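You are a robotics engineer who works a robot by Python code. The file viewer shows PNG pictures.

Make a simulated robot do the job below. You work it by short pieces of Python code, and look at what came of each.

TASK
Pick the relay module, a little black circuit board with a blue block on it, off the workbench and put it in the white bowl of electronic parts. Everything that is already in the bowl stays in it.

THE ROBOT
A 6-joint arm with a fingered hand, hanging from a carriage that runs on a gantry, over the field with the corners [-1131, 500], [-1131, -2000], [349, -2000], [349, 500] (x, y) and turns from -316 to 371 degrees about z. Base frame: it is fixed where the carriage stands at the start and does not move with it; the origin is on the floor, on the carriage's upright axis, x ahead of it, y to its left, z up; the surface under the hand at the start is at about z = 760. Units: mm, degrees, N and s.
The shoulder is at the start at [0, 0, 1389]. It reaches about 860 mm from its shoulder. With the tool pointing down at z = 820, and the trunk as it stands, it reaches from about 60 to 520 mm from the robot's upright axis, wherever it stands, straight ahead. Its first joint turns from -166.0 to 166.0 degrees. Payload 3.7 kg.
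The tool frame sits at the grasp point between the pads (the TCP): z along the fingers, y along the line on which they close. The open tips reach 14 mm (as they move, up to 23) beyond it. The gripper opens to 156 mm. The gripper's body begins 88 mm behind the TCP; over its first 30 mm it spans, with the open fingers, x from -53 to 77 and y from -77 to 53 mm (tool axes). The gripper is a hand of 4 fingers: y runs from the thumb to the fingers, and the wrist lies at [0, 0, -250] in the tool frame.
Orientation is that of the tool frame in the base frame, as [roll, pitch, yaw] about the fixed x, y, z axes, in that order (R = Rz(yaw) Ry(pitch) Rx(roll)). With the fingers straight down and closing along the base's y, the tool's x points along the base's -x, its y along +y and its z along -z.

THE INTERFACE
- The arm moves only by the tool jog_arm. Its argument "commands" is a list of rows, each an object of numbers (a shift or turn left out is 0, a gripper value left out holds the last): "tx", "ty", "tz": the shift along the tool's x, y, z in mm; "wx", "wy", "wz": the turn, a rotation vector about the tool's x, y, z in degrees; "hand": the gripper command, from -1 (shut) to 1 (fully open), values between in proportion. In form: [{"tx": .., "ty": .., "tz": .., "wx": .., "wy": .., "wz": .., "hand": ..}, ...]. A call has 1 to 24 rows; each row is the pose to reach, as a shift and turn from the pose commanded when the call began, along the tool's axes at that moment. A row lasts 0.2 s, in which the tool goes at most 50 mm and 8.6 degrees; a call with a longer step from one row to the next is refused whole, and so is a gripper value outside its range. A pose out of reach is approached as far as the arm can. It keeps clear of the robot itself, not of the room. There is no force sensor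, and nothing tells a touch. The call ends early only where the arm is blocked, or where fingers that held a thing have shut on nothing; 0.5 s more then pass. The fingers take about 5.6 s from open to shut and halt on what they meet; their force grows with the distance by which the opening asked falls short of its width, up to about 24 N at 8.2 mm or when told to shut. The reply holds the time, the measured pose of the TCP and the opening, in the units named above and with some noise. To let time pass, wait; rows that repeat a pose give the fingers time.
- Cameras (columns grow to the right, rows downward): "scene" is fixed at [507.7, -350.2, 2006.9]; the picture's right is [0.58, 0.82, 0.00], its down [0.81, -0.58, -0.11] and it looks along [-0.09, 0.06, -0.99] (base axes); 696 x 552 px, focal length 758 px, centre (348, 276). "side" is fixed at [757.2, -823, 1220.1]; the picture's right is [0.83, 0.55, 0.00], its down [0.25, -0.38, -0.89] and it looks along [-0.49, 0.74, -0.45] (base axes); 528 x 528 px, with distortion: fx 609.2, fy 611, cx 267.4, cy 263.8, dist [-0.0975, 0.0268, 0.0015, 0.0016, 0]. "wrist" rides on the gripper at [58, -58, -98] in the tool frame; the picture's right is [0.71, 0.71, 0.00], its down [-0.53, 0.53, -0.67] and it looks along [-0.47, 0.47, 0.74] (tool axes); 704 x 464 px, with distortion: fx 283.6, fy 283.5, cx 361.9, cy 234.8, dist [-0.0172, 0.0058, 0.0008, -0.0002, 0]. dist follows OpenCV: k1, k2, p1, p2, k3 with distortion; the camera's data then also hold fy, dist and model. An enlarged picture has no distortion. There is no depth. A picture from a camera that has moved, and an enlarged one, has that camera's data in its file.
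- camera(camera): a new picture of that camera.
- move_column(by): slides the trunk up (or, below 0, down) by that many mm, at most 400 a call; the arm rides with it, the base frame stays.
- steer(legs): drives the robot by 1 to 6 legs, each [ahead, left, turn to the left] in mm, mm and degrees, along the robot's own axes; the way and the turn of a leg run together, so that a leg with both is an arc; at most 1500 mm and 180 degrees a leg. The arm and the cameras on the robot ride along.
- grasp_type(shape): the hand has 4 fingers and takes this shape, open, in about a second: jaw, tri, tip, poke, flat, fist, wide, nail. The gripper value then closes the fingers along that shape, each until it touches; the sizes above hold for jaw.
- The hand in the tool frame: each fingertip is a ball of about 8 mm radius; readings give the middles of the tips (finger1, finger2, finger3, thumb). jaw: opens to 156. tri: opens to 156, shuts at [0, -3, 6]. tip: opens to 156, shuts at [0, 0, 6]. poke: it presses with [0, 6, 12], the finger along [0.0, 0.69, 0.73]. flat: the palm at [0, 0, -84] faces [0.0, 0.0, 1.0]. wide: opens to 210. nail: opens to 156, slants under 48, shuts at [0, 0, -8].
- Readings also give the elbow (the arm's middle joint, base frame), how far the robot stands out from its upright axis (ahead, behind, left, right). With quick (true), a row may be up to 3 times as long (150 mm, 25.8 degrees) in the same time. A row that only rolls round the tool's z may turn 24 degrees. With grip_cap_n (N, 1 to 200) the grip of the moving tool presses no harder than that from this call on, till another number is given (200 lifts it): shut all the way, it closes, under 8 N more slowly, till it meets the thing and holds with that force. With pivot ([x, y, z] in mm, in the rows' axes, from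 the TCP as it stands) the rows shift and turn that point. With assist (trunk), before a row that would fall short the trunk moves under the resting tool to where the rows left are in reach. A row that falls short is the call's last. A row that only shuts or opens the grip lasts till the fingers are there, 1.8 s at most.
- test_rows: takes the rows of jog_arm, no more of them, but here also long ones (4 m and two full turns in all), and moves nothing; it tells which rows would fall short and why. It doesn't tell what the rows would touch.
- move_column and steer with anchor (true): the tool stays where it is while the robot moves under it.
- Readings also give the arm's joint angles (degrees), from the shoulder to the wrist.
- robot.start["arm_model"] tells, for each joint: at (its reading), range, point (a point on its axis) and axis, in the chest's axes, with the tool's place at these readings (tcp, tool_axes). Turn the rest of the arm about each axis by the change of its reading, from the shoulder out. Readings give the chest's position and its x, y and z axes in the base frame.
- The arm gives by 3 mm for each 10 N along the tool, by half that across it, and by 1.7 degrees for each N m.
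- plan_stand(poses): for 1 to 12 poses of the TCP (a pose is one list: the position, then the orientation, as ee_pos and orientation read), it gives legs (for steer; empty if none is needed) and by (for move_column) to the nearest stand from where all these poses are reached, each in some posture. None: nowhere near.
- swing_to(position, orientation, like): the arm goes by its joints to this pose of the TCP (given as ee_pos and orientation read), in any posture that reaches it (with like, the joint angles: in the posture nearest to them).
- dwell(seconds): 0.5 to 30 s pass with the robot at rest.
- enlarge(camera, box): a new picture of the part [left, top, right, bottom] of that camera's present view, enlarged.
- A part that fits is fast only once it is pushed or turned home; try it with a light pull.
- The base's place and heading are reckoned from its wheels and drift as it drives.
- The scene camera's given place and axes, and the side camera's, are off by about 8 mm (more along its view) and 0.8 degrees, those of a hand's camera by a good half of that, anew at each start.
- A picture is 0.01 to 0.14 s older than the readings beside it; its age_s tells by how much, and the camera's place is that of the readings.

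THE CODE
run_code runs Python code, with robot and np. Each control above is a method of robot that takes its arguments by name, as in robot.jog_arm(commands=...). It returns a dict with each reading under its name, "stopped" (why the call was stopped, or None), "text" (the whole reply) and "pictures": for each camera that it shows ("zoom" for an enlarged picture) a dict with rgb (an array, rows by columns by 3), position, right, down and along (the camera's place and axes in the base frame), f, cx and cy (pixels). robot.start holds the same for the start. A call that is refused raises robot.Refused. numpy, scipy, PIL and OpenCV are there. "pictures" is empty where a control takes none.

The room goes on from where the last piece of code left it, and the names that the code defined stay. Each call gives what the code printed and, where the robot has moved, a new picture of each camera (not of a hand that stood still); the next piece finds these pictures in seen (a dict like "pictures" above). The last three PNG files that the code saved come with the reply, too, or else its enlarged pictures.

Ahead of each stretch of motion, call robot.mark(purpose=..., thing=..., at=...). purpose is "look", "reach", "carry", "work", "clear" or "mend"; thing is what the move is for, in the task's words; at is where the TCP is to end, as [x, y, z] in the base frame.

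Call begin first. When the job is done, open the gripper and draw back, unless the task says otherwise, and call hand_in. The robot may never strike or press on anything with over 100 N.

Request:
begin()

```text
The code runs in /workdir/runs/start0.
time: 0.0
ee_pos: [462.9, -206.2, 980.7]
orientation: [-180.0, -0.1, 180.0]
width: 156.0
shape: jaw
fingertips: [[86.4, -0.1, 5.5], [-0.2, 86.0, 6.0], [-85.9, 0.5, 6.1], [0.4, -85.4, 5.6]]
joint angles: [23.9, 41.0, 0.0, 72.7, -0.1, -113.7, -113.9]
elbow: [225.4, -102.1, 1155.2]
trunk travel left (down, up): [-616.0, 63.0]
robot x, y, heading: [-1.7, 4.2, 0.1]
stands out: [558.0, 94.0, 94.0, 301.0]
chest position: [-0.1, -0.7, 1389.7]
chest axes: [[1.0, 0.0, 0.0], [0.0, 1.0, 0.0], [0.0, 0.0, 1.0]]
at 0 s; pictures: scene, wrist, side
```

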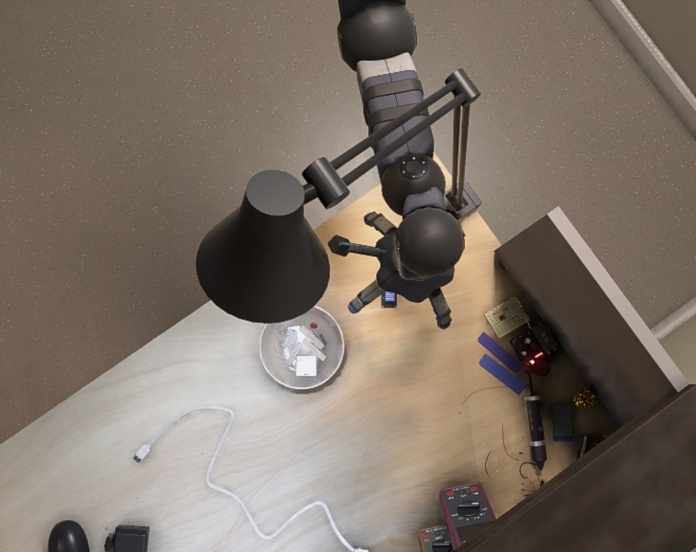

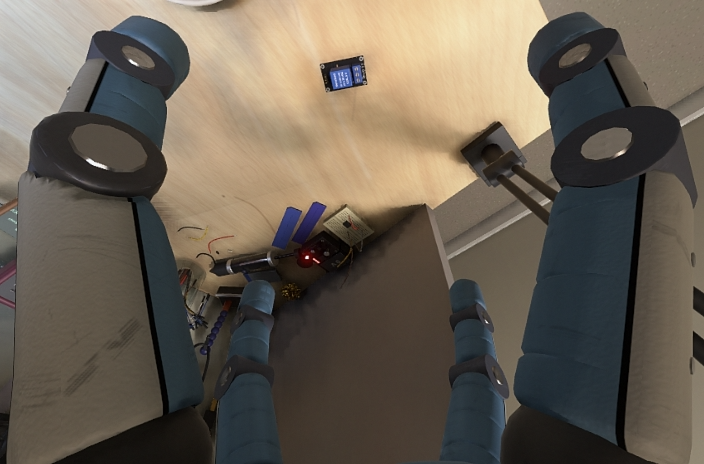

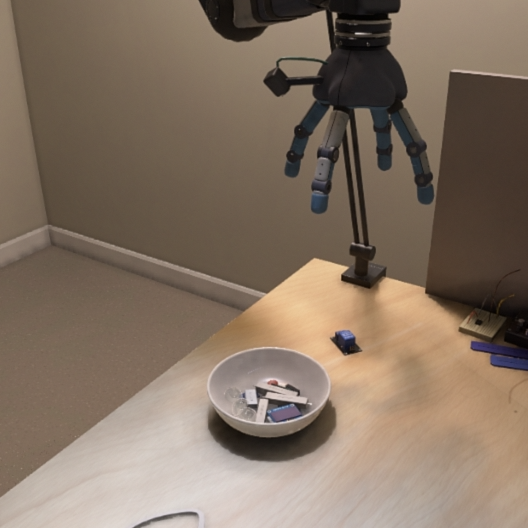

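```python
from PIL import Image
import json
print({k:(v if k!='pictures' else None) for k,v in robot.start.items()})
def show(p,name): Image.fromarray(np.asarray(p['rgb']).astype('uint8')).save(name)
def meta(p): return {k:v for k,v in p.items() if k!='rgb'}
for k,p in robot.start['pictures'].items(): print(k,meta(p))
zw=robot.enlarge(camera='wrist',box=[304,36,384,116])['pictures']['zoom']
zs=robot.enlarge(camera='side',box=[302,298,390,386])['pictures']['zoom']
zc=robot.enlarge(camera='scene',box=[340,250,440,350])['pictures']['zoom']
for n,p in [('zw',zw),('zs',zs),('zc',zc)]:
    show(p,n+'.png'); print(n,meta(p),np.shape(p['rgb']))
```

```text
{'stopped': None, 'text': 'time: 0.0\nee_pos: [462.9, -206.2, 980.7]\norientation: [-180.0, -0.1, 180.0]\nwidth: 156.0\nshape: jaw\nfingertips: [[86.4, -0.1, 5.5], [-0.2, 86.0, 6.0], [-85.9, 0.5, 6.1], [0.4, -85.4, 5.6]]\njoint angles: [23.9, 41.0, 0.0, 72.7, -0.1, -113.7, -113.9]\nelbow: [225.4, -102.1, 1155.2]\ntrunk travel left (down, up): [-616.0, 63.0]\nrobot x, y, heading: [-1.7, 4.2, 0.1]\nstands out: [558.0, 94.0, 94.0, 301.0]\nchest position: [-0.1, -0.7, 1389.7]\nchest axes: [[1.0, 0.0, 0.0], [0.0, 1.0, 0.0], [0.0, 0.0, 1.0]]', 'time': 0.0, 'ee_pos': [462.9, -206.2, 980.7], 'orientation': [-180.0, -0.1, 180.0], 'width': 156.0, 'shape': 'jaw', 'fingertips': [[86.4, -0.1, 5.5], [-0.2, 86.0, 6.0], [-85.9, 0.5, 6.1], [0.4, -85.4, 5.6]], 'joint angles': [23.9, 41.0, 0.0, 72.7, -0.1, -113.7, -113.9], 'elbow': [225.4, -102.1, 1155.2], 'trunk travel left (down, up)': [-616.0, 63.0], 'robot x, y, heading': [-1.7, 4.2, 0.1], 'stands out': [558.0, 94.0, 94.0, 301.0], 'chest position': [-0.1, -0.7, 1389.7], 'chest axes': [[1.0, 0.0, 0.0], [0.0, 1.0, 0.0], [0.0, 0.0, 1.0]], 'pictures': None, 'arm_model': {'at': [23.95, 41.03, 0.0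, 72.66, -0.08, -113.68, -113.87], 'range': [[-164.0, 164.0], [-66.0, 124.0], [0.0, 0.0], [2.0, 147.0], [-84.0, 84.0], [-115.0, 115.0], [-172.0, 172.0]], 'point': [[0.0, 0.0, 98.4], [0.0, 0.0, 0.0], [61.1, -27.1, -76.8], [227.8, -101.2, -233.0], [401.8, -178.4, -187.8], [463.0, -205.5, -158.4], [463.0, -205.6, -228.4]], 'axis': [[0.0, 0.0, -1.0], [-0.4059, -0.9139, 0.0], [0.0, 0.0, 0.0], [-0.4059, -0.9139, 0.0], [0.3671, -0.163, -0.9158], [-0.4047, -0.9144, 0.0006], [-0.0002, -0.0005, -1.0]], 'slides': [False, False, False, False, False, False, False], 'tcp': [463.0, -205.6, -408.8], 'tool_axes': [[-1.0, 0.0001, 0.0002], [0.0001, 1.0, -0.0005], [-0.0002, -0.0005, -1.0]]}}
scene {'position': array([ 507.7, -350.2, 2006.9]), 'right': array([0.5786, 0.8156, 0.    ]), 'down': array([ 0.8107, -0.5752, -0.1087]), 'along': array([-0.0887,  0.0629, -0.9941]), 'f': 758.3, 'cx': 348.0, 'cy': 276.0, 'age_s': 0.051}
wrist {'position': array([ 403.5, -265.2, 1079.4]), 'right': array([-0.7065,  0.7077, -0.0009]), 'down': array([0.5262, 0.5262, 0.6679]), 'along': array([ 0.4732,  0.4714, -0.7442]), 'f': 283.6, 'cx': 361.9, 'cy': 234.8, 'fy': 283.5, 'dist': array([-0.0172,  0.0058,  0.0008, -0.0002,  0.    ]), 'model': 'radial', 'age_s': 0.024}
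side {'position': array([ 757.2, -823. , 1220.1]), 'right': array([0.8327, 0.5537, 0.    ]), 'down': array([ 0.2498, -0.3757, -0.8924]), 'along': array([-0.4942,  0.7431, -0.4512]), 'f': 609.2, 'cx': 267.4, 'cy': 263.8, 'fy': 611.0, 'dist': array([-0.0975,  0.0268,  0.0015,  0.0016,  0.    ]), 'model': 'radial', 'age_s': 0.062}
zw {'position': array([ 403.5, -265.2, 1079.4]), 'right': array([-0.7065,  0.7077, -0.0009]), 'down': array([0.5262, 0.5262, 0.6679]), 'along': array([ 0.4732,  0.4714, -0.7442]), 'f': 1604.6, 'cx': 453.7, 'cy': 1135.7, 'age_s': 0.024} (461, 704, 3)
zs {'position': array([ 757.2, -823. , 1220.1]), 'right': array([0.8327, 0.5537, 0.    ]), 'down': array([ 0.2498, -0.3757, -0.8924]), 'along': array([-0.4942,  0.7431, -0.4512]), 'f': 3624.5, 'cx': -205.8, 'cy': -202.2, 'age_s': 0.062} (528, 528, 3)
zc {'position': array([ 507.7, -350.2, 2006.9]), 'right': array([0.5786, 0.8156, 0.    ]), 'down': array([ 0.8107, -0.5752, -0.1087]), 'along': array([-0.0887,  0.0629, -0.9941]), 'f': 4185.8, 'cx': 116.2, 'cy': 143.5, 'age_s': 0.051} (552, 696, 3)
at 0 s; pictures: zw.png, zs.png, zc.png
```

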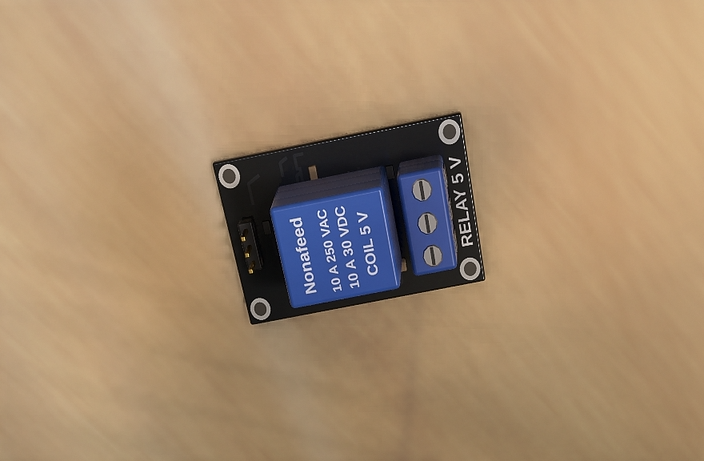

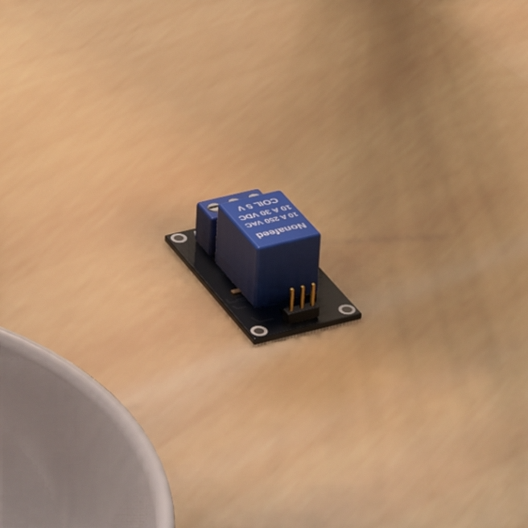

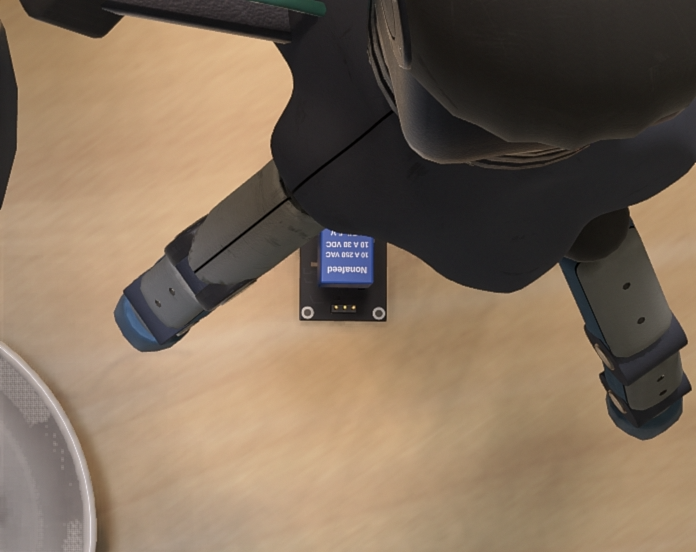

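```python
import cv2
np.set_printoptions(precision=1,suppress=True)
def ray(p,uv):
    fy=p.get('fy',p['f'])
    if 'dist' in p:
        K=np.array([[p['f'],0,p['cx']],[0,fy,p['cy']],[0,0,1.]])
        x,y=cv2.undistortPoints(np.array([[uv]],float),K,np.array(p['dist'],float))[0,0]
    else: x,y=(uv[0]-p['cx'])/p['f'],(uv[1]-p['cy'])/fy
    d=x*np.array(p['right'])+y*np.array(p['down'])+np.array(p['along'])
    return np.array(p['position'],float),d/np.linalg.norm(d)
def onz(p,uv,z):
    o,d=ray(p,uv); return o+d*(z-o[2])/d[2]
def tri(obs):
    A=np.zeros((3,3));b=np.zeros(3);rs=[ray(p,uv) for p,uv in obs]
    for o,d in rs:
        M=np.eye(3)-np.outer(d,d);A+=M;b+=M@o
    X=np.linalg.solve(A,b)
    return X,np.array([np.linalg.norm(np.cross(X-o,d)) for o,d in rs])
def proj(p,X):
    v=np.array(X,float)-p['position'];c=np.array([v@p['right'],v@p['down'],v@p['along']])
    K=np.array([[p['f'],0,p['cx']],[0,p.get('fy',p['f']),p['cy']],[0,0,1.]])
    return cv2.projectPoints(c[None],np.zeros(3),np.zeros(3),K,np.array(p.get('dist',np.zeros(5)),float))[0][0,0]
print(tri([(zw,(229,176)),(zs,(259,330.5)),(zc,(307,313))]))
print(tri([(zw,(260,308)),(zs,(347,309.5)),(zc,(379,313))]))
print(tri([(zw,(229,176)),(zs,(259,330.5))]))
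print(tri([(zw,(260,308)),(zs,(347,309.5))]))
print(tri([(zw,(449,131)),(zs,(178,238))]))
print('top')
for a,b in [((271,207),(257,249)),((292,308),(321,234)),((384,187),(219,201)),((401,288),(282,190))]:
    print(tri([(zw,a),(zs,b)]))
for uv in [(213,161),(251,324),(485,280),(461,112)]: print(onz(zw,uv,763))
for uv in [(253,340),(361,313),(164,236)]: print('s',onz(zs,uv,763))
for uv in [(299,321),(387,321)]: print('c',onz(zc,uv,763))
zb=robot.enlarge(camera='scene',box=[242,288,362,408])['pictures']['zoom']
zb2=robot.enlarge(camera='side',box=[195,315,345,465])['pictures']['zoom']
zl=robot.enlarge(camera='side',box=[180,0,480,300])['pictures']['zoom']
for n,p in [('zb',zb),('zb2',zb2),('zl',zl)]:
    show(p,n+'.png')
```

```text
(array([ 477.7, -249.3,  773.5]), array([ 5.2, 13.2,  8.8]))
(array([ 489.8, -232.3,  773.3]), array([ 5.5, 13.2,  8.5]))
(array([ 480.6, -244.8,  770.9]), array([8.8, 8.8]))
(array([ 492.8, -227.6,  770.4]), array([9., 9.]))
(array([ 449.6, -223.2,  771.3]), array([8.8, 8.8]))
top
(array([ 475.7, -237.9,  785.8]), array([8.8, 8.8]))
(array([ 484.7, -225.5,  785.6]), array([8.7, 8.7]))
(array([ 460.7, -226.9,  786.6]), array([8.9, 8.9]))
(array([ 469.7, -214.4,  785.5]), array([8.9, 8.9]))
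[ 474.9 -252.7  763. ]
[ 490.1 -231.3  763. ]
[ 454.9 -206.4  763. ]
[ 439.8 -227.6  763. ]
s [ 482.5 -231.2  763. ]
s [ 497.5 -209.1  763. ]
s [ 447.3 -206.4  763. ]
c [ 471.5 -257.9  763. ]
c [ 486.7 -236.5  763. ]
at 0 s; pictures: zb.png, zb2.png, zl.png
```

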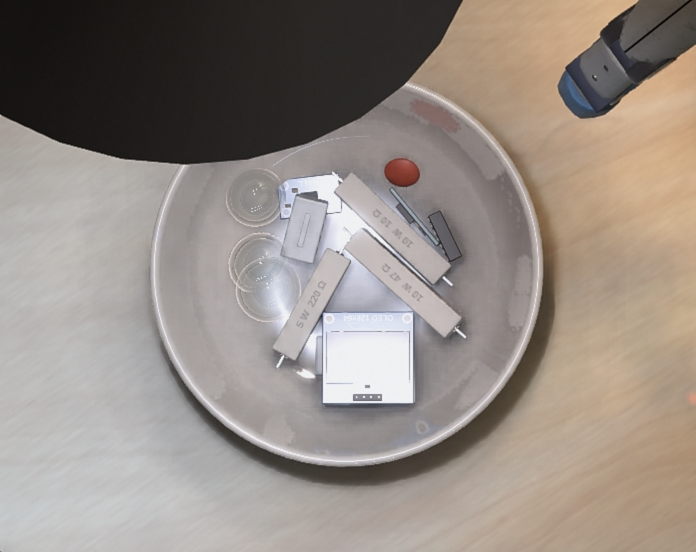

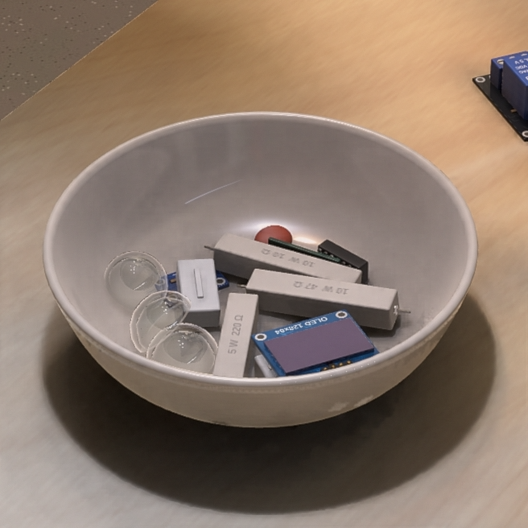

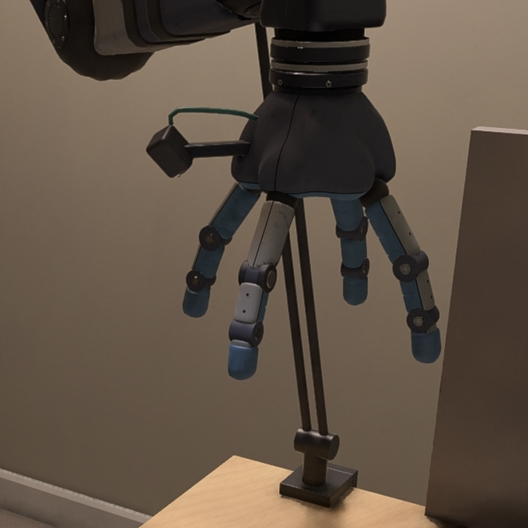

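```python
from scipy.spatial.transform import Rotation as Rot
S=robot.start; P0=S['pictures']
def Rof(o): return Rot.from_euler('xyz',o,degrees=True).as_matrix()
R0=Rof(S['orientation']);t0=np.array(S['ee_pos'])
tips=[t0+R0@np.array(t) for t in [[86,0,6],[0,86,6],[-86,0,6],[0,-86,6]]]
for t in tips: print(t,'zl',proj(zl,t),'zc',proj(zc,t),'w',proj(P0['wrist'],t))
print(meta(zl),meta(zb),meta(zb2))
rimc=[(151,275),(165,195),(470,110),(520,175),(543,270),(515,370),(440,443),(347,467),(250,440),(180,372)]
rims=[(44,250),(80,182),(160,130),(265,112),(370,130),(445,185),(477,255),(440,340),(360,385),(255,399),(150,378),(75,325)]
def circ(P):
    A=np.c_[2*P[:,:2],np.ones(len(P))];s=np.linalg.lstsq(A,(P[:,:2]**2).sum(1),rcond=None)[0]
    r=np.sqrt(s[2]+s[:2]@s[:2]);return s[:2],round(r,1),np.std(np.linalg.norm(P[:,:2]-s[:2],axis=1)).round(2)
for z in (795,805,815,825):
    print(z,circ(np.array([onz(zb,u,z) for u in rimc])),circ(np.array([onz(zb2,u,z) for u in rims])))
sc=P0['scene'];sd=P0['side']
print('lamp base',onz(sc,(462,200),775),onz(sd,(364,271),775))
for z in (1200,1300,1400,1500,1600):
    print(z,'elbow',onz(sc,(462,86),z),'headjoint',onz(sc,(326,182),z),'shade top',onz(sc,(274,192),z),'shade rim',onz(sc,(263,258),z),np.linalg.norm(onz(sc,(197,258),z)-onz(sc,(330,258),z)).round())
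for poses in ([[465,-230,775,180,0,145]],[[465,-230,775,180,0,145],[430,-395,880,180,0,145],[430,-395,800,180,0,145]]):
    print(robot.plan_stand(poses=poses)['text'])
```

```text
[ 376.9 -206.2  974.9] zl [187.6 316.3] zc [ 283.2 -163.2] w [544.8  75.8]
[ 462.9 -120.2  974.7] zl [346.5 306.1] zc [764.  -82.6] w [460.4 295.8]
[ 548.9 -206.2  974.5] zl [414.3 364.7] zc [689.4 398.2] w [263.3 295.6]
[ 462.9 -292.2  974.7] zl [231.6 378.6] zc [202.8 315.6] w [178.4  75.9]
{'position': array([ 757.2, -823. , 1220.1]), 'right': array([0.8, 0.6, 0. ]), 'down': array([ 0.2, -0.4, -0.9]), 'along': array([-0.5,  0.7, -0.5]), 'f': 1043.8, 'cx': 153.3, 'cy': 465.1, 'age_s': 0.062} {'position': array([ 507.7, -350.2, 2006.9]), 'right': array([0.6, 0.8, 0. ]), 'down': array([ 0.8, -0.6, -0.1]), 'along': array([-0.1,  0.1, -1. ]), 'f': 3488.2, 'cx': 559.6, 'cy': -55.2, 'age_s': 0.051} {'position': array([ 757.2, -823. , 1220.1]), 'right': array([0.8, 0.6, 0. ]), 'down': array([ 0.2, -0.4, -0.9]), 'along': array([-0.5,  0.7, -0.5]), 'f': 2121.2, 'cx': 255.3, 'cy': -178.0, 'age_s': 0.062}
795 (array([ 448.5, -398.3]), np.float64(68.1), np.float64(0.37)) (array([ 458.2, -369.3]), np.float64(70.4), np.float64(1.61))
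805 (array([ 449. , -397.9]), np.float64(67.5), np.float64(0.36)) (array([ 465.2, -379.9]), np.float64(68.8), np.float64(1.57))
815 (array([ 449.5, -397.5]), np.float64(67.0), np.float64(0.36)) (array([ 472.2, -390.6]), np.float64(67.1), np.float64(1.54))
825 (array([ 450. , -397.1]), np.float64(66.4), np.float64(0.36)) (array([ 479.3, -401.3]), np.float64(65.5), np.float64(1.5))
lamp base [403.7 -45.5 775. ] [411.1 -26.1 775. ]
1200 elbow [ 336.7  -75.1 1200. ] headjoint [ 338.2 -259.2 1200. ] shade top [ 314.6 -311.6 1200. ] shade rim [ 367.1 -362.3 1200. ] 143.0
1300 elbow [ 357.9 -109.2 1300. ] headjoint [ 359.2 -270.5 1300. ] shade top [ 338.6 -316.4 1300. ] shade rim [ 384.5 -360.8 1300. ] 125.0
1400 elbow [ 379.1 -143.3 1400. ] headjoint [ 380.2 -281.8 1400. ] shade top [ 362.5 -321.1 1400. ] shade rim [ 401.9 -359.3 1400. ] 107.0
1500 elbow [ 400.3 -177.4 1500. ] headjoint [ 401.2 -293.1 1500. ] shade top [ 386.4 -325.9 1500. ] shade rim [ 419.4 -357.8 1500. ] 90.0
1600 elbow [ 421.5 -211.5 1600. ] headjoint [ 422.2 -304.3 1600. ] shade top [ 410.3 -330.7 1600. ] shade rim [ 436.8 -356.3 1600. ] 72.0
legs: [[150.0, 0.0, 0.0]]
by: -100.0
legs: [[225.0, -150.0, 0.0]]
by: 0.0
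at 0 s; pictures: scene, wrist, side
```

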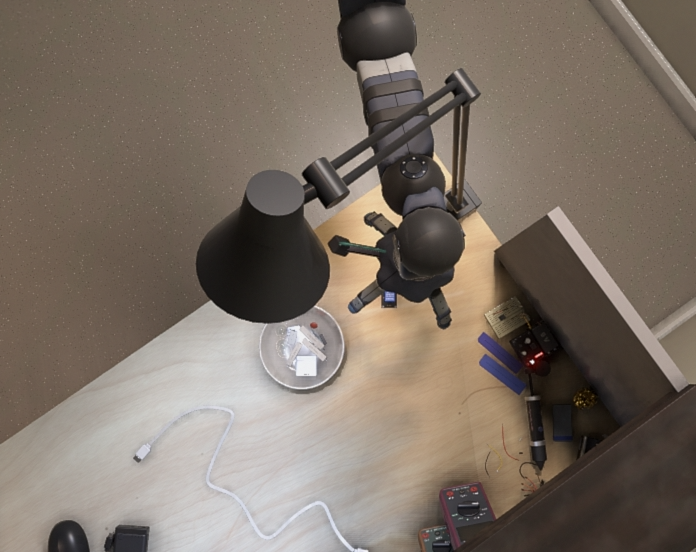

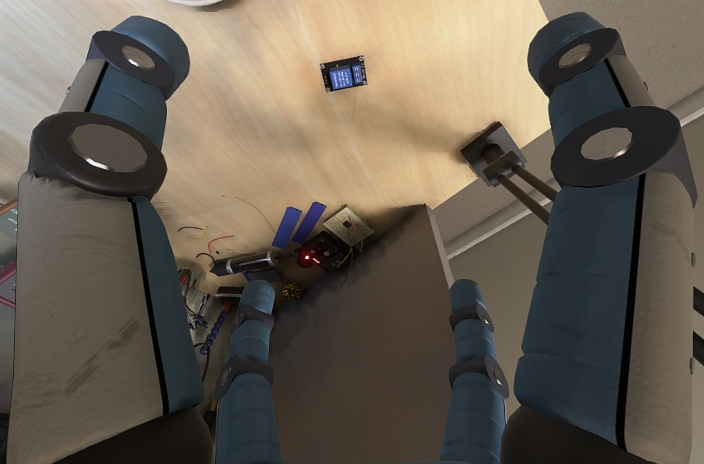

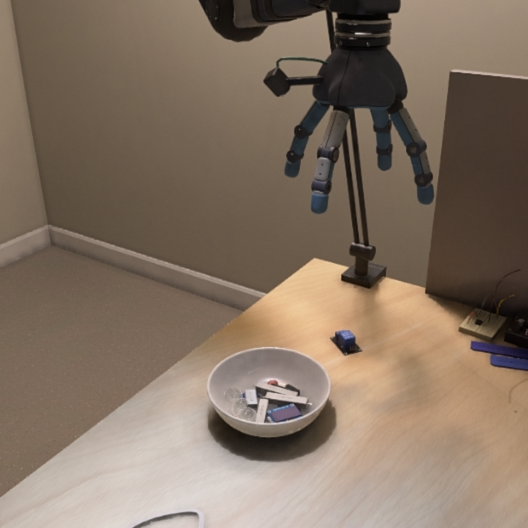

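```python
f1=robot.enlarge(camera='side',box=[272,90,448,266])['pictures']['zoom']
f2=robot.enlarge(camera='scene',box=[325,195,465,335])['pictures']['zoom']
f3=robot.enlarge(camera='wrist',box=[100,0,620,340])['pictures']['zoom']
for n,p in [('f1',f1),('f2',f2),('f3',f3)]:
    im=np.ascontiguousarray(p['rgb']).astype('uint8').copy()
    im=cv2.resize(im,None,fx=2,fy=2,interpolation=cv2.INTER_CUBIC)
    for t in tips:
        uv=proj(p,t); r=8*p['f']/((t-p['position'])@p['along'])
        cv2.circle(im,(int(uv[0]*2),int(uv[1]*2)),int(2*r),(255,0,0),1); print(n,uv*2,round(2*r,1))
    Image.fromarray(im).save(n+'.png')
```

```text
f1 [ 91. 529.] 38.0
f1 [638.7 493.8] 37.0
f1 [872.4 695.7] 42.8
f1 [243.  743.4] 44.2
f2 [564.  200.6] 45.7
f2 [1250.9  315.8] 45.8
f2 [1144.3 1002.7] 46.4
f2 [449.1 884.7] 46.3
f3 [1202.1  207.7] 65.1
f3 [972.2 800.8] 34.7
f3 [444.5 800.1] 34.7
f3 [213.5 208.2] 64.9
at 0 s; pictures: f1.png, f2.png, f3.png
```

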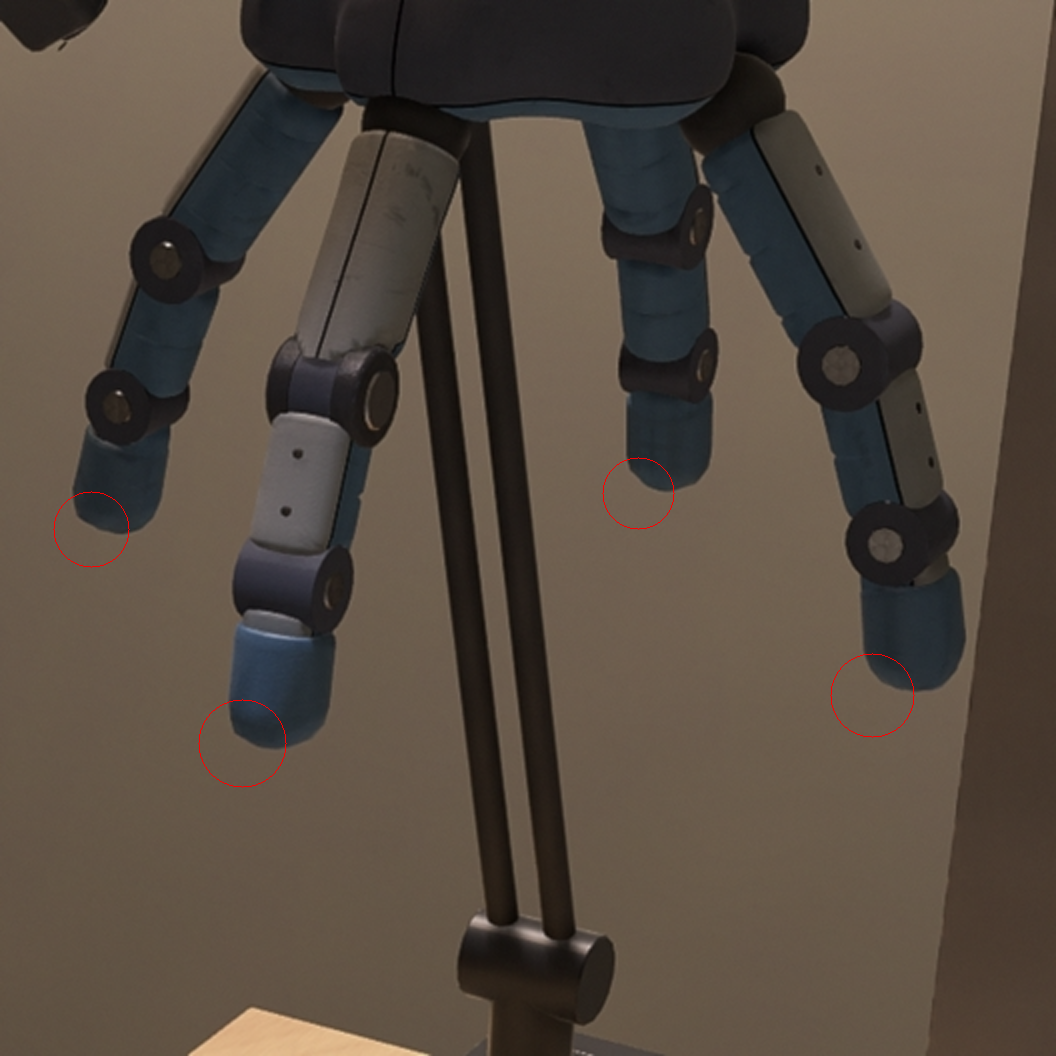

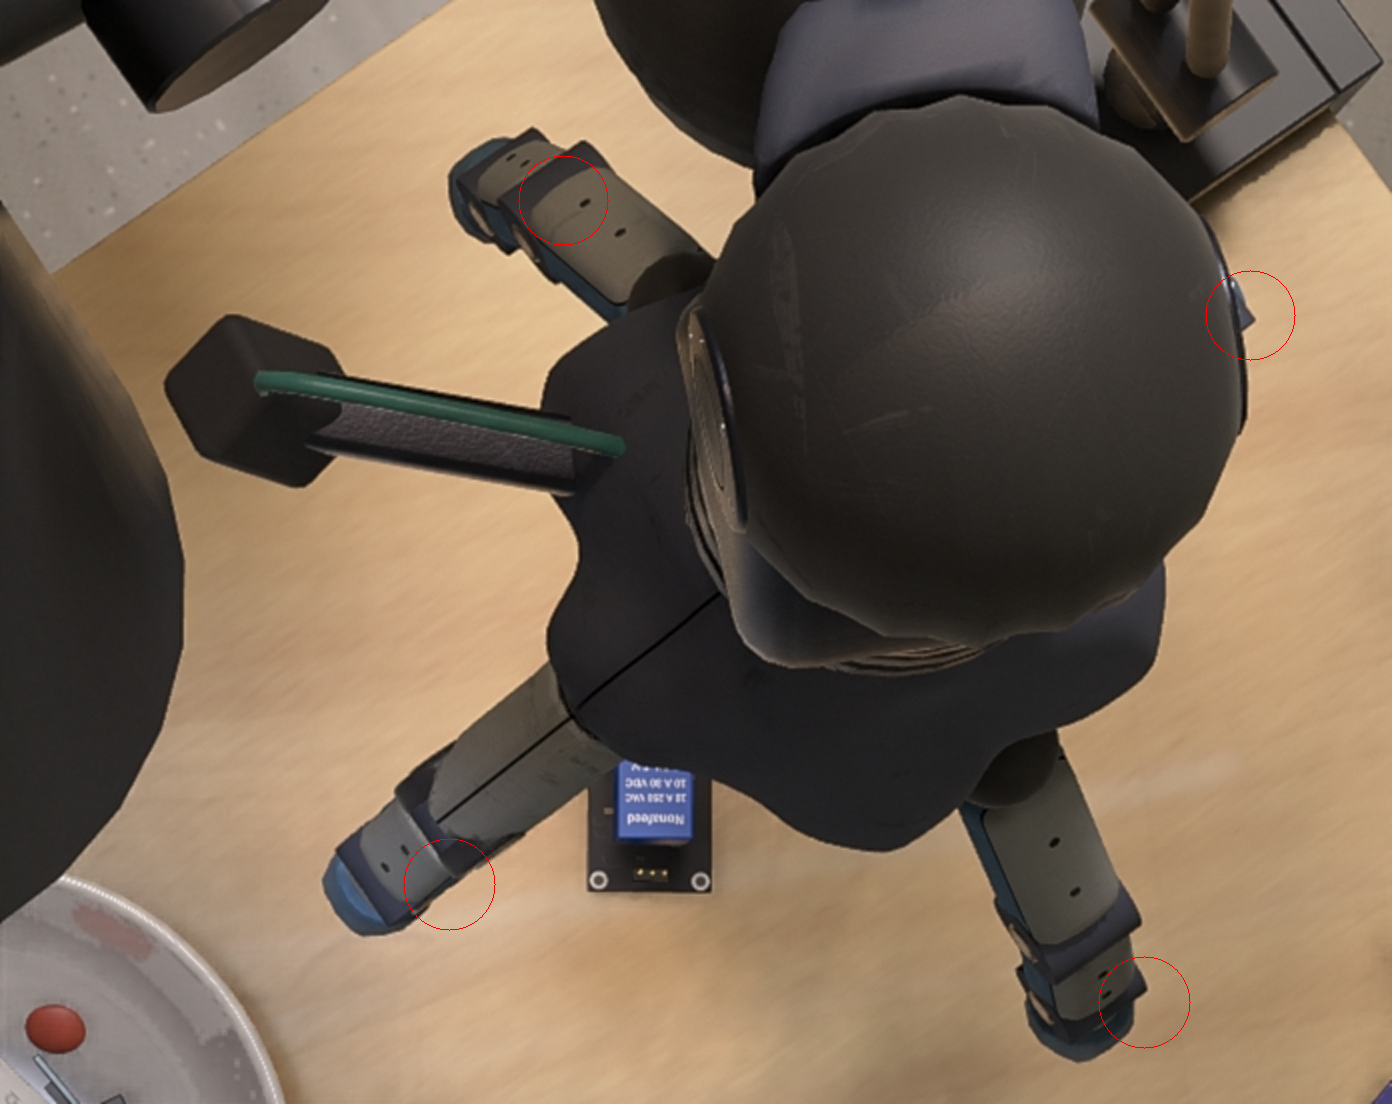

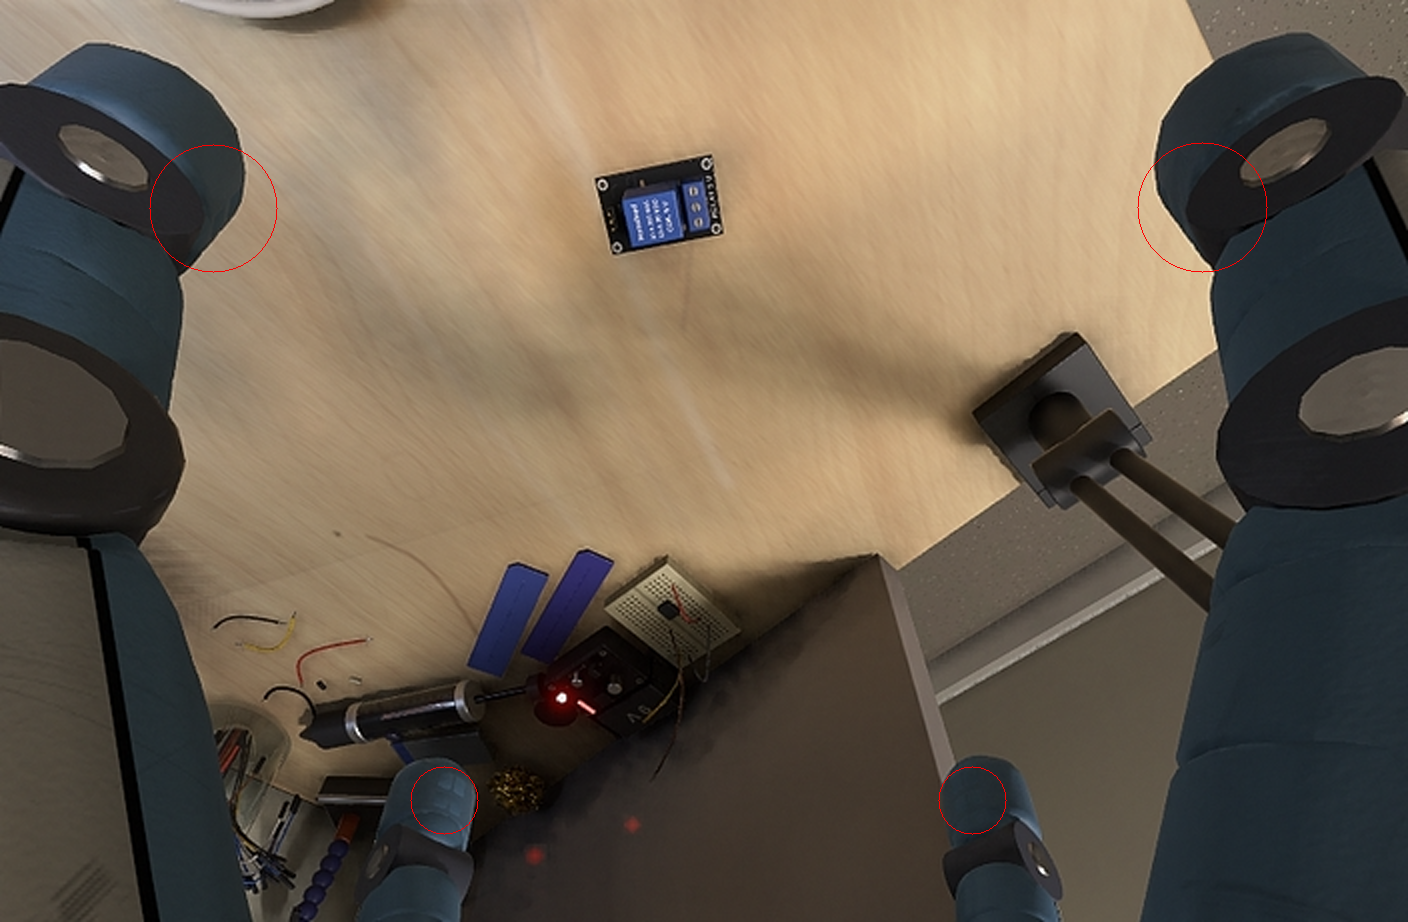

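```python
from scipy.optimize import least_squares
def corr(p,cam,x,Rt=None):
    i={'scene':0,'side':6,'wrist':12}[cam]
    dt=x[i:i+3];dr=np.radians(x[i+3:i+6])
    if cam=='wrist':
        Rt=R0 if Rt is None else Rt
        dt=Rt@dt;dr=Rt@dr
    Q=Rot.from_rotvec(dr).as_matrix();q=dict(p)
    q['position']=np.array(p['position'])+dt
    for k in ('right','down','along'): q[k]=Q@np.array(p[k])
    return q
pts={
'h1':[(zw,'wrist',(229,176),R0),(zs,'side',(259,330.5),None),(zc,'scene',(307,313),None)],
'h2':[(zw,'wrist',(260,308),R0),(zs,'side',(347,309.5),None),(zc,'scene',(379,313),None)],
'h3':[(zw,'wrist',(449,131),R0),(zs,'side',(178,238),None)],
't1':[(zw,'wrist',(271,207),R0),(zs,'side',(257,249),None),(zc,'scene',(320,284),None)],
't2':[(zw,'wrist',(292,308),R0),(zs,'side',(321,234),None),(zc,'scene',(373,284),None)],
't3':[(zw,'wrist',(384,187),R0),(zs,'side',(219,201),None)],
't4':[(zw,'wrist',(401,288),R0),(zs,'side',(282,190),None)],
'shelf':[(f3,'wrist',(439,277),R0),(zl,'side',(428,518),None)],
}
dirs=np.array([[1,0,0],[0,1,0],[-1,0,0],[0,-1,0.]])
tipobs=[(f1,'side',0,(59,246),1),(f1,'side',1,(334.5,225.5),1),(f1,'side',2,(456.5,322.5),1),(f1,'side',3,(139.5,350.5),1),
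(f2,'scene',0,(250,95),1),(f2,'scene',2,(540,504),1),(f2,'scene',3,(188.5,442),1),
(f3,'wrist',0,(634,72),2),(f3,'wrist',1,(492.5,398.5),1),(f3,'wrist',2,(217,399.5),1),(f3,'wrist',3,(66.5,77.5),2)]
def rres(q,uv,X):
    o,d=ray(q,uv);return np.cross(X-o,d)
extra=[]
def solve():
    names=list(pts)
    def res(x):
        r=[x[0:3]/6,x[3:6]/.6,x[6:9]/6,x[9:12]/.6,x[12:15]/3,x[15:18]/.35,[(x[18]-88)/3,(x[19]-6)/1.5]]
        for p,c,k,uv,s in tipobs:
            r.append(rres(corr(p,c,x),uv,t0+R0@(dirs[k]*x[18]+[0,0,x[19]]))/s)
        for p,c,uv,Rt,X,s in extra: r.append(rres(corr(p,c,x,Rt),uv,X)/s)
        for j,n in enumerate(names):
            for p,c,uv,Rt in pts[n]: r.append(rres(corr(p,c,x,Rt),uv,x[20+3*j:23+3*j])/(3 if n=='shelf' else .6))
        return np.concatenate(r)
    x0=np.r_[np.zeros(18),88,6,np.concatenate([tri([(p,uv) for p,c,uv,_ in pts[n]])[0] for n in names])]
    s=least_squares(res,x0);x=s.x
    print('cost',s.cost,x[:20]);X={n:x[20+3*j:23+3*j] for j,n in enumerate(names)};print(X)
    return x,X
xc,X=solve()
top=np.mean([X[k] for k in ('t1','t2','t3','t4')],0);print('top',top)
d=X['h1']-X['h3'];print(np.degrees(np.arctan2(d[1],d[0])),np.linalg.norm(d),np.linalg.norm(X['h1']-X['h2']))
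for z in (795,800,805,810,815):
    print(z,circ(np.array([onz(corr(zb,'scene',xc),u,z) for u in rimc])),circ(np.array([onz(corr(zb2,'side',xc),u,z) for u in rims])))
```

```text
cost 7.698679304258342 [ 1.   2.2  0.3  0.4 -0.4  0.3 -0.4 -6.1 -2.7 -0.6  0.7 -0.  -3.7  3.7
  3.1 -0.3 -0.3  0.1 87.2  5.1]
{'h1': array([ 479.4, -244. ,  761.6]), 'h2': array([ 491.8, -226.5,  761.3]), 'h3': array([ 448.1, -221.9,  761.5]), 't1': array([ 474.8, -237.1,  776.8]), 't2': array([ 483.8, -224.5,  776.8]), 't3': array([ 459.4, -225.7,  777.4]), 't4': array([ 468.5, -213.2,  776.5]), 'shelf': array([510.7, -33.7, 754.8])}
top [ 471.6 -225.1  776.9]
-35.211535948514026 38.340912355120615 21.36942360007648
795 (array([ 457.5, -388.2]), np.float64(68.1), np.float64(0.37)) (array([ 456.1, -384.2]), np.float64(69.6), np.float64(1.6))
800 (array([ 457.7, -388.1]), np.float64(67.8), np.float64(0.37)) (array([ 459.6, -389.4]), np.float64(68.8), np.float64(1.58))
805 (array([ 457.9, -387.9]), np.float64(67.5), np.float64(0.37)) (array([ 463.2, -394.7]), np.float64(68.0), np.float64(1.57))
810 (array([ 458.1, -387.7]), np.float64(67.2), np.float64(0.37)) (array([ 466.7, -400. ]), np.float64(67.1), np.float64(1.55))
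815 (array([ 458.3, -387.6]), np.float64(66.9), np.float64(0.37)) (array([ 470.3, -405.2]), np.float64(66.3), np.float64(1.53))
at 0 s; pictures: none, as the robot has not moved
```

```python
def rows_to(st,way,hands=None):
    t=np.array(st['ee_pos'],float);R=Rof(st['orientation']);out=[]
    for i,(p,Rw) in enumerate(way):
        d=R.T@(np.array(p)-t);w=Rot.from_matrix(R.T@Rw).as_rotvec(degrees=True)
        r=dict(zip(('tx','ty','tz','wx','wy','wz'),[float(v) for v in np.r_[d,w]]))
        if hands is not None: r['hand']=float(hands if np.isscalar(hands) else hands[i])
        out.append(r)
    return out
def line(st,p,Rw,n):
    t=np.array(st['ee_pos'],float);R=Rof(st['orientation']);w=Rot.from_matrix(R.T@Rw).as_rotvec()
    o=[]
    for k in range(1,n+1):
        s=k/n;s=s*s*(3-2*s)
        o.append((t+s*(np.array(p)-t),R@Rot.from_rotvec(s*w).as_matrix()))
    return o
Rg=Rof([180,0,144.8])
hv=lambda w:2*w/156-1
pre=np.array([top[0],top[1],818.])
robot.mark(purpose='reach',thing='relay module',at=[float(top[0]),float(top[1]),780.])
st=robot.grasp_type(shape='tip');print(st['text'])
st=robot.move_column(by=-90);print(st['text'])
rows=rows_to(st,line(st,pre,Rg,20),hv(36))
tr=robot.test_rows(commands=rows);print({k:v for k,v in tr.items() if k!='pictures'})
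```

```text
time: 0.9
ee_pos: [462.9, -206.3, 980.7]
orientation: [-180.0, -0.1, 180.0]
width: 156.1
shape: tip
fingertips: [[111.2, 0.0, -9.1], [-0.2, 86.0, 6.0], [-112.6, 0.3, -8.7], [0.4, -85.4, 5.6]]
joint angles: [23.9, 41.0, 0.0, 72.7, -0.1, -113.7, -113.9]
elbow: [225.4, -102.1, 1155.2]
trunk travel left (down, up): [-616.0, 63.0]
robot x, y, heading: [-1.7, 4.2, 0.1]
stands out: [587.0, 94.0, 94.0, 301.0]
chest position: [-0.1, -0.7, 1389.7]
chest axes: [[1.0, 0.0, 0.0], [0.0, 1.0, 0.0], [0.0, 0.0, 1.0]]
time: 2.6
ee_pos: [462.9, -206.0, 890.7]
orientation: [-180.0, -0.1, 180.0]
width: 155.3
shape: tip
fingertips: [[111.2, 0.0, -9.1], [-0.2, 86.0, 6.0], [-112.6, 0.3, -8.7], [0.4, -85.4, 5.6]]
joint angles: [24.0, 41.1, 0.0, 72.7, -0.1, -113.7, -113.9]
elbow: [227.7, -102.7, 1068.5]
trunk travel left (down, up): [-526.0, 153.0]
robot x, y, heading: [-1.7, 4.2, 0.1]
stands out: [587.0, 94.0, 94.0, 301.0]
chest position: [2.0, -1.1, 1299.5]
chest axes: [[1.0, 0.0, 0.0], [0.0, 1.0, 0.0], [0.0, 0.0, 1.0]]
{'stopped': None, 'text': 'every row is in reach\nfingertips at the last pose, as now bent (base frame): [[380.0, -160.0, 827.0], [521.0, -155.0, 812.0], [563.0, -289.0, 827.0], [422.0, -295.0, 812.0]]', 'every row is in reach': '', 'fingertips at the last pose, as now bent (base frame)': [[380.0, -160.0, 827.0], [521.0, -155.0, 812.0], [563.0, -289.0, 827.0], [422.0, -295.0, 812.0]]}
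at 3 s; pictures: scene, wrist, side
```

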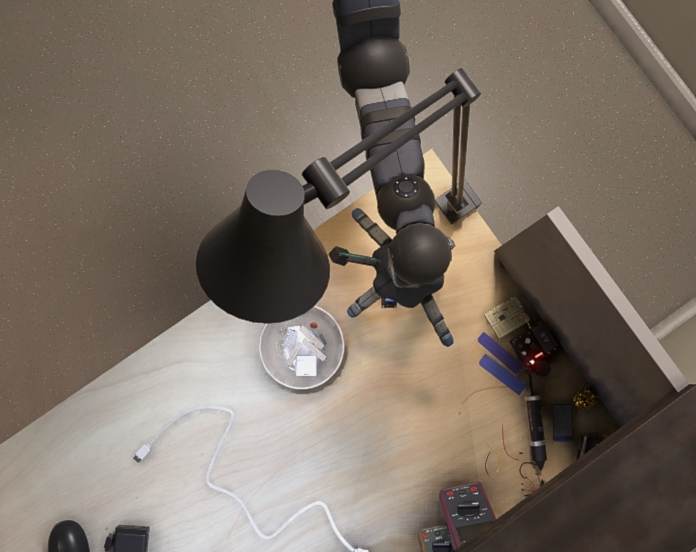

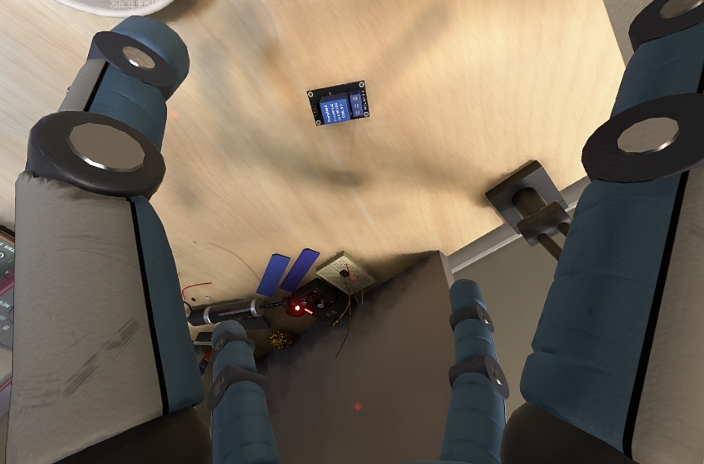

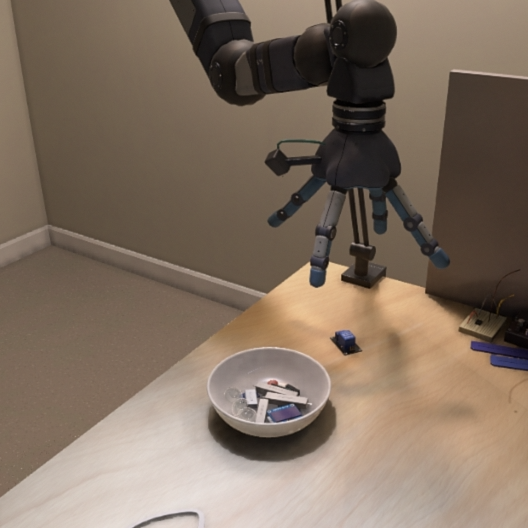

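```python
zw2=robot.enlarge(camera='wrist',box=[299,64,379,144])['pictures']['zoom'];R2=Rof(st['orientation'])
st=robot.jog_arm(commands=rows);print(st['text'])
pw=st['pictures'].get('wrist') or robot.camera(camera='wrist')['pictures']['wrist']
u=proj(pw,top);print(u)
zw3=robot.enlarge(camera='wrist',box=[int(u[0]-90),int(u[1]-60),int(u[0]+90),int(u[1]+80)])['pictures']['zoom'];R3=Rof(st['orientation'])
zs3=robot.enlarge(camera='side',box=[296,266,396,366])['pictures']['zoom']
for n,p in [('zw2',zw2),('zw3',zw3),('zs3',zs3)]: show(p,n+'.png')
```

```text
time: 6.7
ee_pos: [471.9, -223.8, 817.4]
orientation: [-179.9, 0.0, 144.9]
width: 37.0
shape: tip
fingertips: [[112.8, 0.5, -9.4], [-0.1, 26.0, 6.2], [-112.8, -0.6, -9.4], [-0.1, -25.8, 5.0]]
joint angles: [25.4, 42.4, 0.0, 54.1, -0.5, -96.6, -79.8]
elbow: [229.4, -108.5, 1074.4]
joints allow a turn about the tool's z of: [250.0, -90.0]
trunk travel left (down, up): [-526.0, 153.0]
robot x, y, heading: [-1.7, 4.2, 0.1]
stands out: [578.0, 94.0, 94.0, 302.0]
chest position: [2.0, -1.1, 1299.5]
chest axes: [[1.0, 0.0, 0.0], [0.0, 1.0, 0.0], [0.0, 0.0, 1.0]]
[361.2 180.3]
at 7 s; pictures: scene, wrist, side, zw2.png, zw3.png, zs3.png
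```

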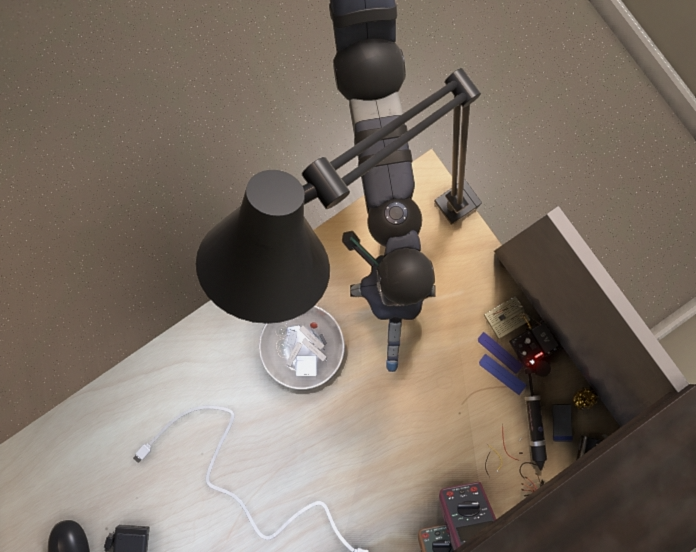

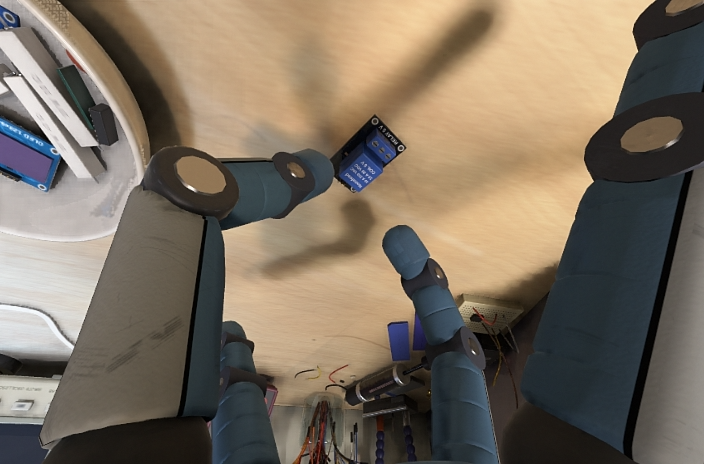

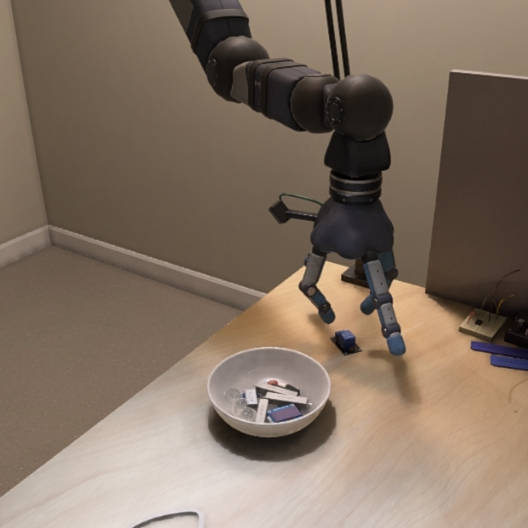

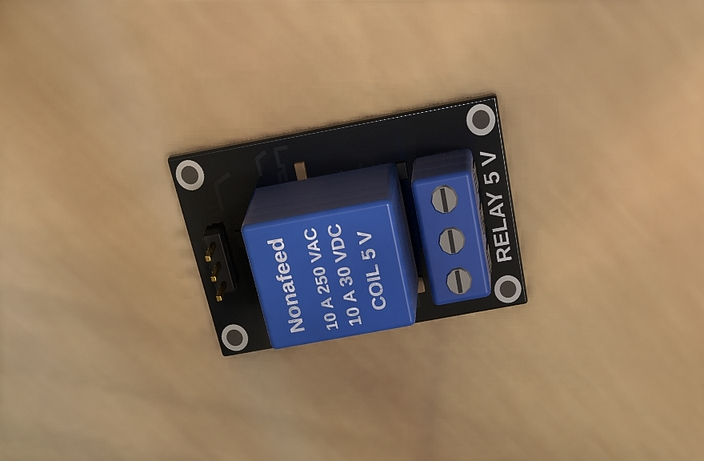

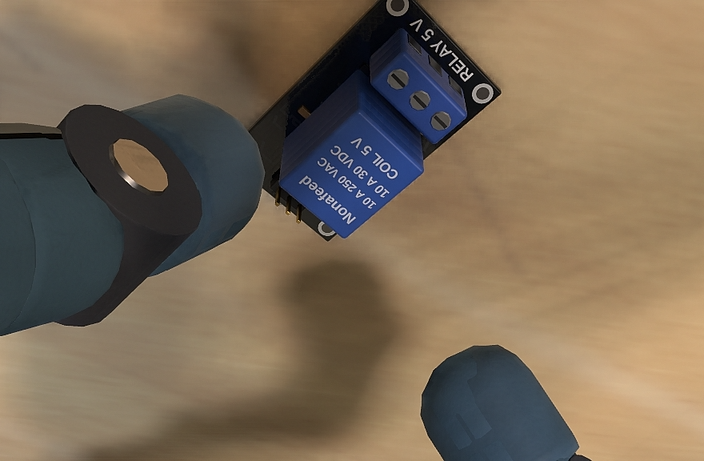

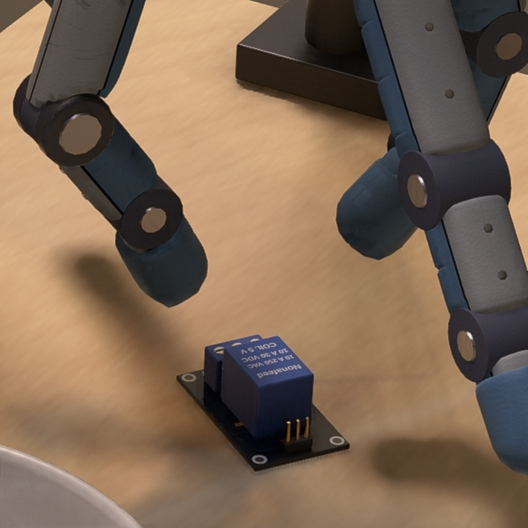

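```python
pts['h4']=[(zw,'wrist',(469,268),R0)]
for n,uv in dict(h1=(190,175),h2=(234,337),h3=(481,119),h4=(507,289),t1=(243,228),t2=(273,348),t3=(389,201),t4=(415,322)).items(): pts[n].append((zw2,'wrist',uv,R2))
for n,uv in dict(h3=(397,6),h4=(482,93),h2=(326,228),t1=(279,182),t2=(344,238),t3=(357,109),t4=(424,170)).items(): pts[n].append((zw3,'wrist',uv,R3))
t3=np.array(st['ee_pos']);F=[t3+R3@np.array(f) for f in st['fingertips']]
extra=[(zs3,'side',(166,266),None,F[3],1),(zs3,'side',(375,220),None,F[1],1),(zw3,'wrist',(200,163),R3,F[3],1),(zw3,'wrist',(473,398),R3,F[1],1)]
xc,X=solve()
top=np.mean([X[k] for k in ('t1','t2','t3','t4')],0);bc=np.mean([X[k] for k in ('h1','h2','h3','h4')],0)
print('top',top,'board',bc,'in tool',R3.T@(top-t3),R3.T@(bc-t3))
for p,c,uv,Rt,Xf,s in extra: print(uv,proj(corr(p,c,xc,Rt),Xf))
a=tri([(corr(zs3,'side',xc),(166,266)),(corr(zw3,'wrist',xc,R3),(200,163))]);b=tri([(corr(zs3,'side',xc),(375,220)),(corr(zw3,'wrist',xc,R3),(473,398))])
print(a,F[3],b,F[1])
for z in (795,800,805):
    print(z,circ(np.array([onz(corr(zb,'scene',xc),u,z) for u in rimc])),circ(np.array([onz(corr(zb2,'side',xc),u,z) for u in rims])))
cb,sb=corr(zb,'scene',xc),corr(zb2,'side',xc)
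for n,a,b in [('oledL',(329,319),(260,337)),('oledR',(408,319),(341,316)),('47L',(353,238),(252,276)),('47R',(453,327),(393,297)),('10L',(343,183),(220,241)),('10R',(443,272),(357,276)),('5top',(341,253),(243,294)),('red',(402,172),(273,238)),('grey',(305,228),(198,285))]:
    print(n,tri([(cb,a),(sb,b)]))
```

```text
cost 38.3057904824098 [ 2.   0.4 -0.4  0.5 -0.3  0.3 -0.6 -2.9 -3.9 -0.6  0.7  0.  -3.1  3.4
  1.6 -0.4 -0.4 -0.  87.1  3.9]
{'h1': array([ 479.1, -243.3,  763.5]), 'h2': array([ 491.5, -226.1,  763.6]), 'h3': array([ 447.9, -221.5,  763.8]), 't1': array([ 474.4, -236.4,  778.7]), 't2': array([ 483.4, -224. ,  778.7]), 't3': array([ 459.2, -225.7,  779.6]), 't4': array([ 468.1, -213.1,  778.6]), 'shelf': array([510.1, -33.9, 757. ]), 'h4': array([ 459.5, -204.6,  766. ])}
top [ 471.3 -224.8  778.9] board [ 469.5 -223.9  764.2] in tool [-0.1 -1.1 38.5] [ 1.9 -1.3 53.2]
(166, 266) [181.7 264.5]
(375, 220) [372.5 225.5]
(200, 163) [212.8 190. ]
(473, 398) [480.1 396.7]
(array([ 453.9, -246.8,  811.9]), array([0., 0.])) [ 457.1 -245.   812.4] (array([ 487.1, -203.3,  812.5]), array([0.8, 0.8])) [ 486.9 -202.6  811.2]
795 (array([ 457.2, -387.5]), np.float64(68.0), np.float64(0.37)) (array([ 454.9, -381.1]), np.float64(69.7), np.float64(1.66))
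800 (array([ 457.4, -387.3]), np.float64(67.7), np.float64(0.37)) (array([ 458.5, -386.4]), np.float64(68.8), np.float64(1.64))
805 (array([ 457.6, -387.2]), np.float64(67.5), np.float64(0.37)) (array([ 462. , -391.7]), np.float64(68.0), np.float64(1.62))
oledL (array([ 468. , -403.4,  779. ]), array([0.5, 0.5]))
oledR (array([ 483.7, -380.9,  778.4]), array([0.3, 0.3]))
47L (array([ 449.7, -380.4,  779. ]), array([0.5, 0.5]))
47R (array([ 495.4, -369.4,  783.1]), array([0.6, 0.6]))
10L (array([ 431.8, -372.3,  780.2]), array([0.4, 0.4]))
10R (array([ 477.5, -361.4,  778.2]), array([0.5, 0.5]))
5top (array([ 451.1, -387.1,  777. ]), array([0.1, 0.1]))
red (array([ 440.1, -353.3,  772.3]), array([0.3, 0.3]))
grey (array([ 437. , -392.3,  778. ]), array([0.4, 0.4]))
at 7 s; pictures: none, as the robot has not moved
```

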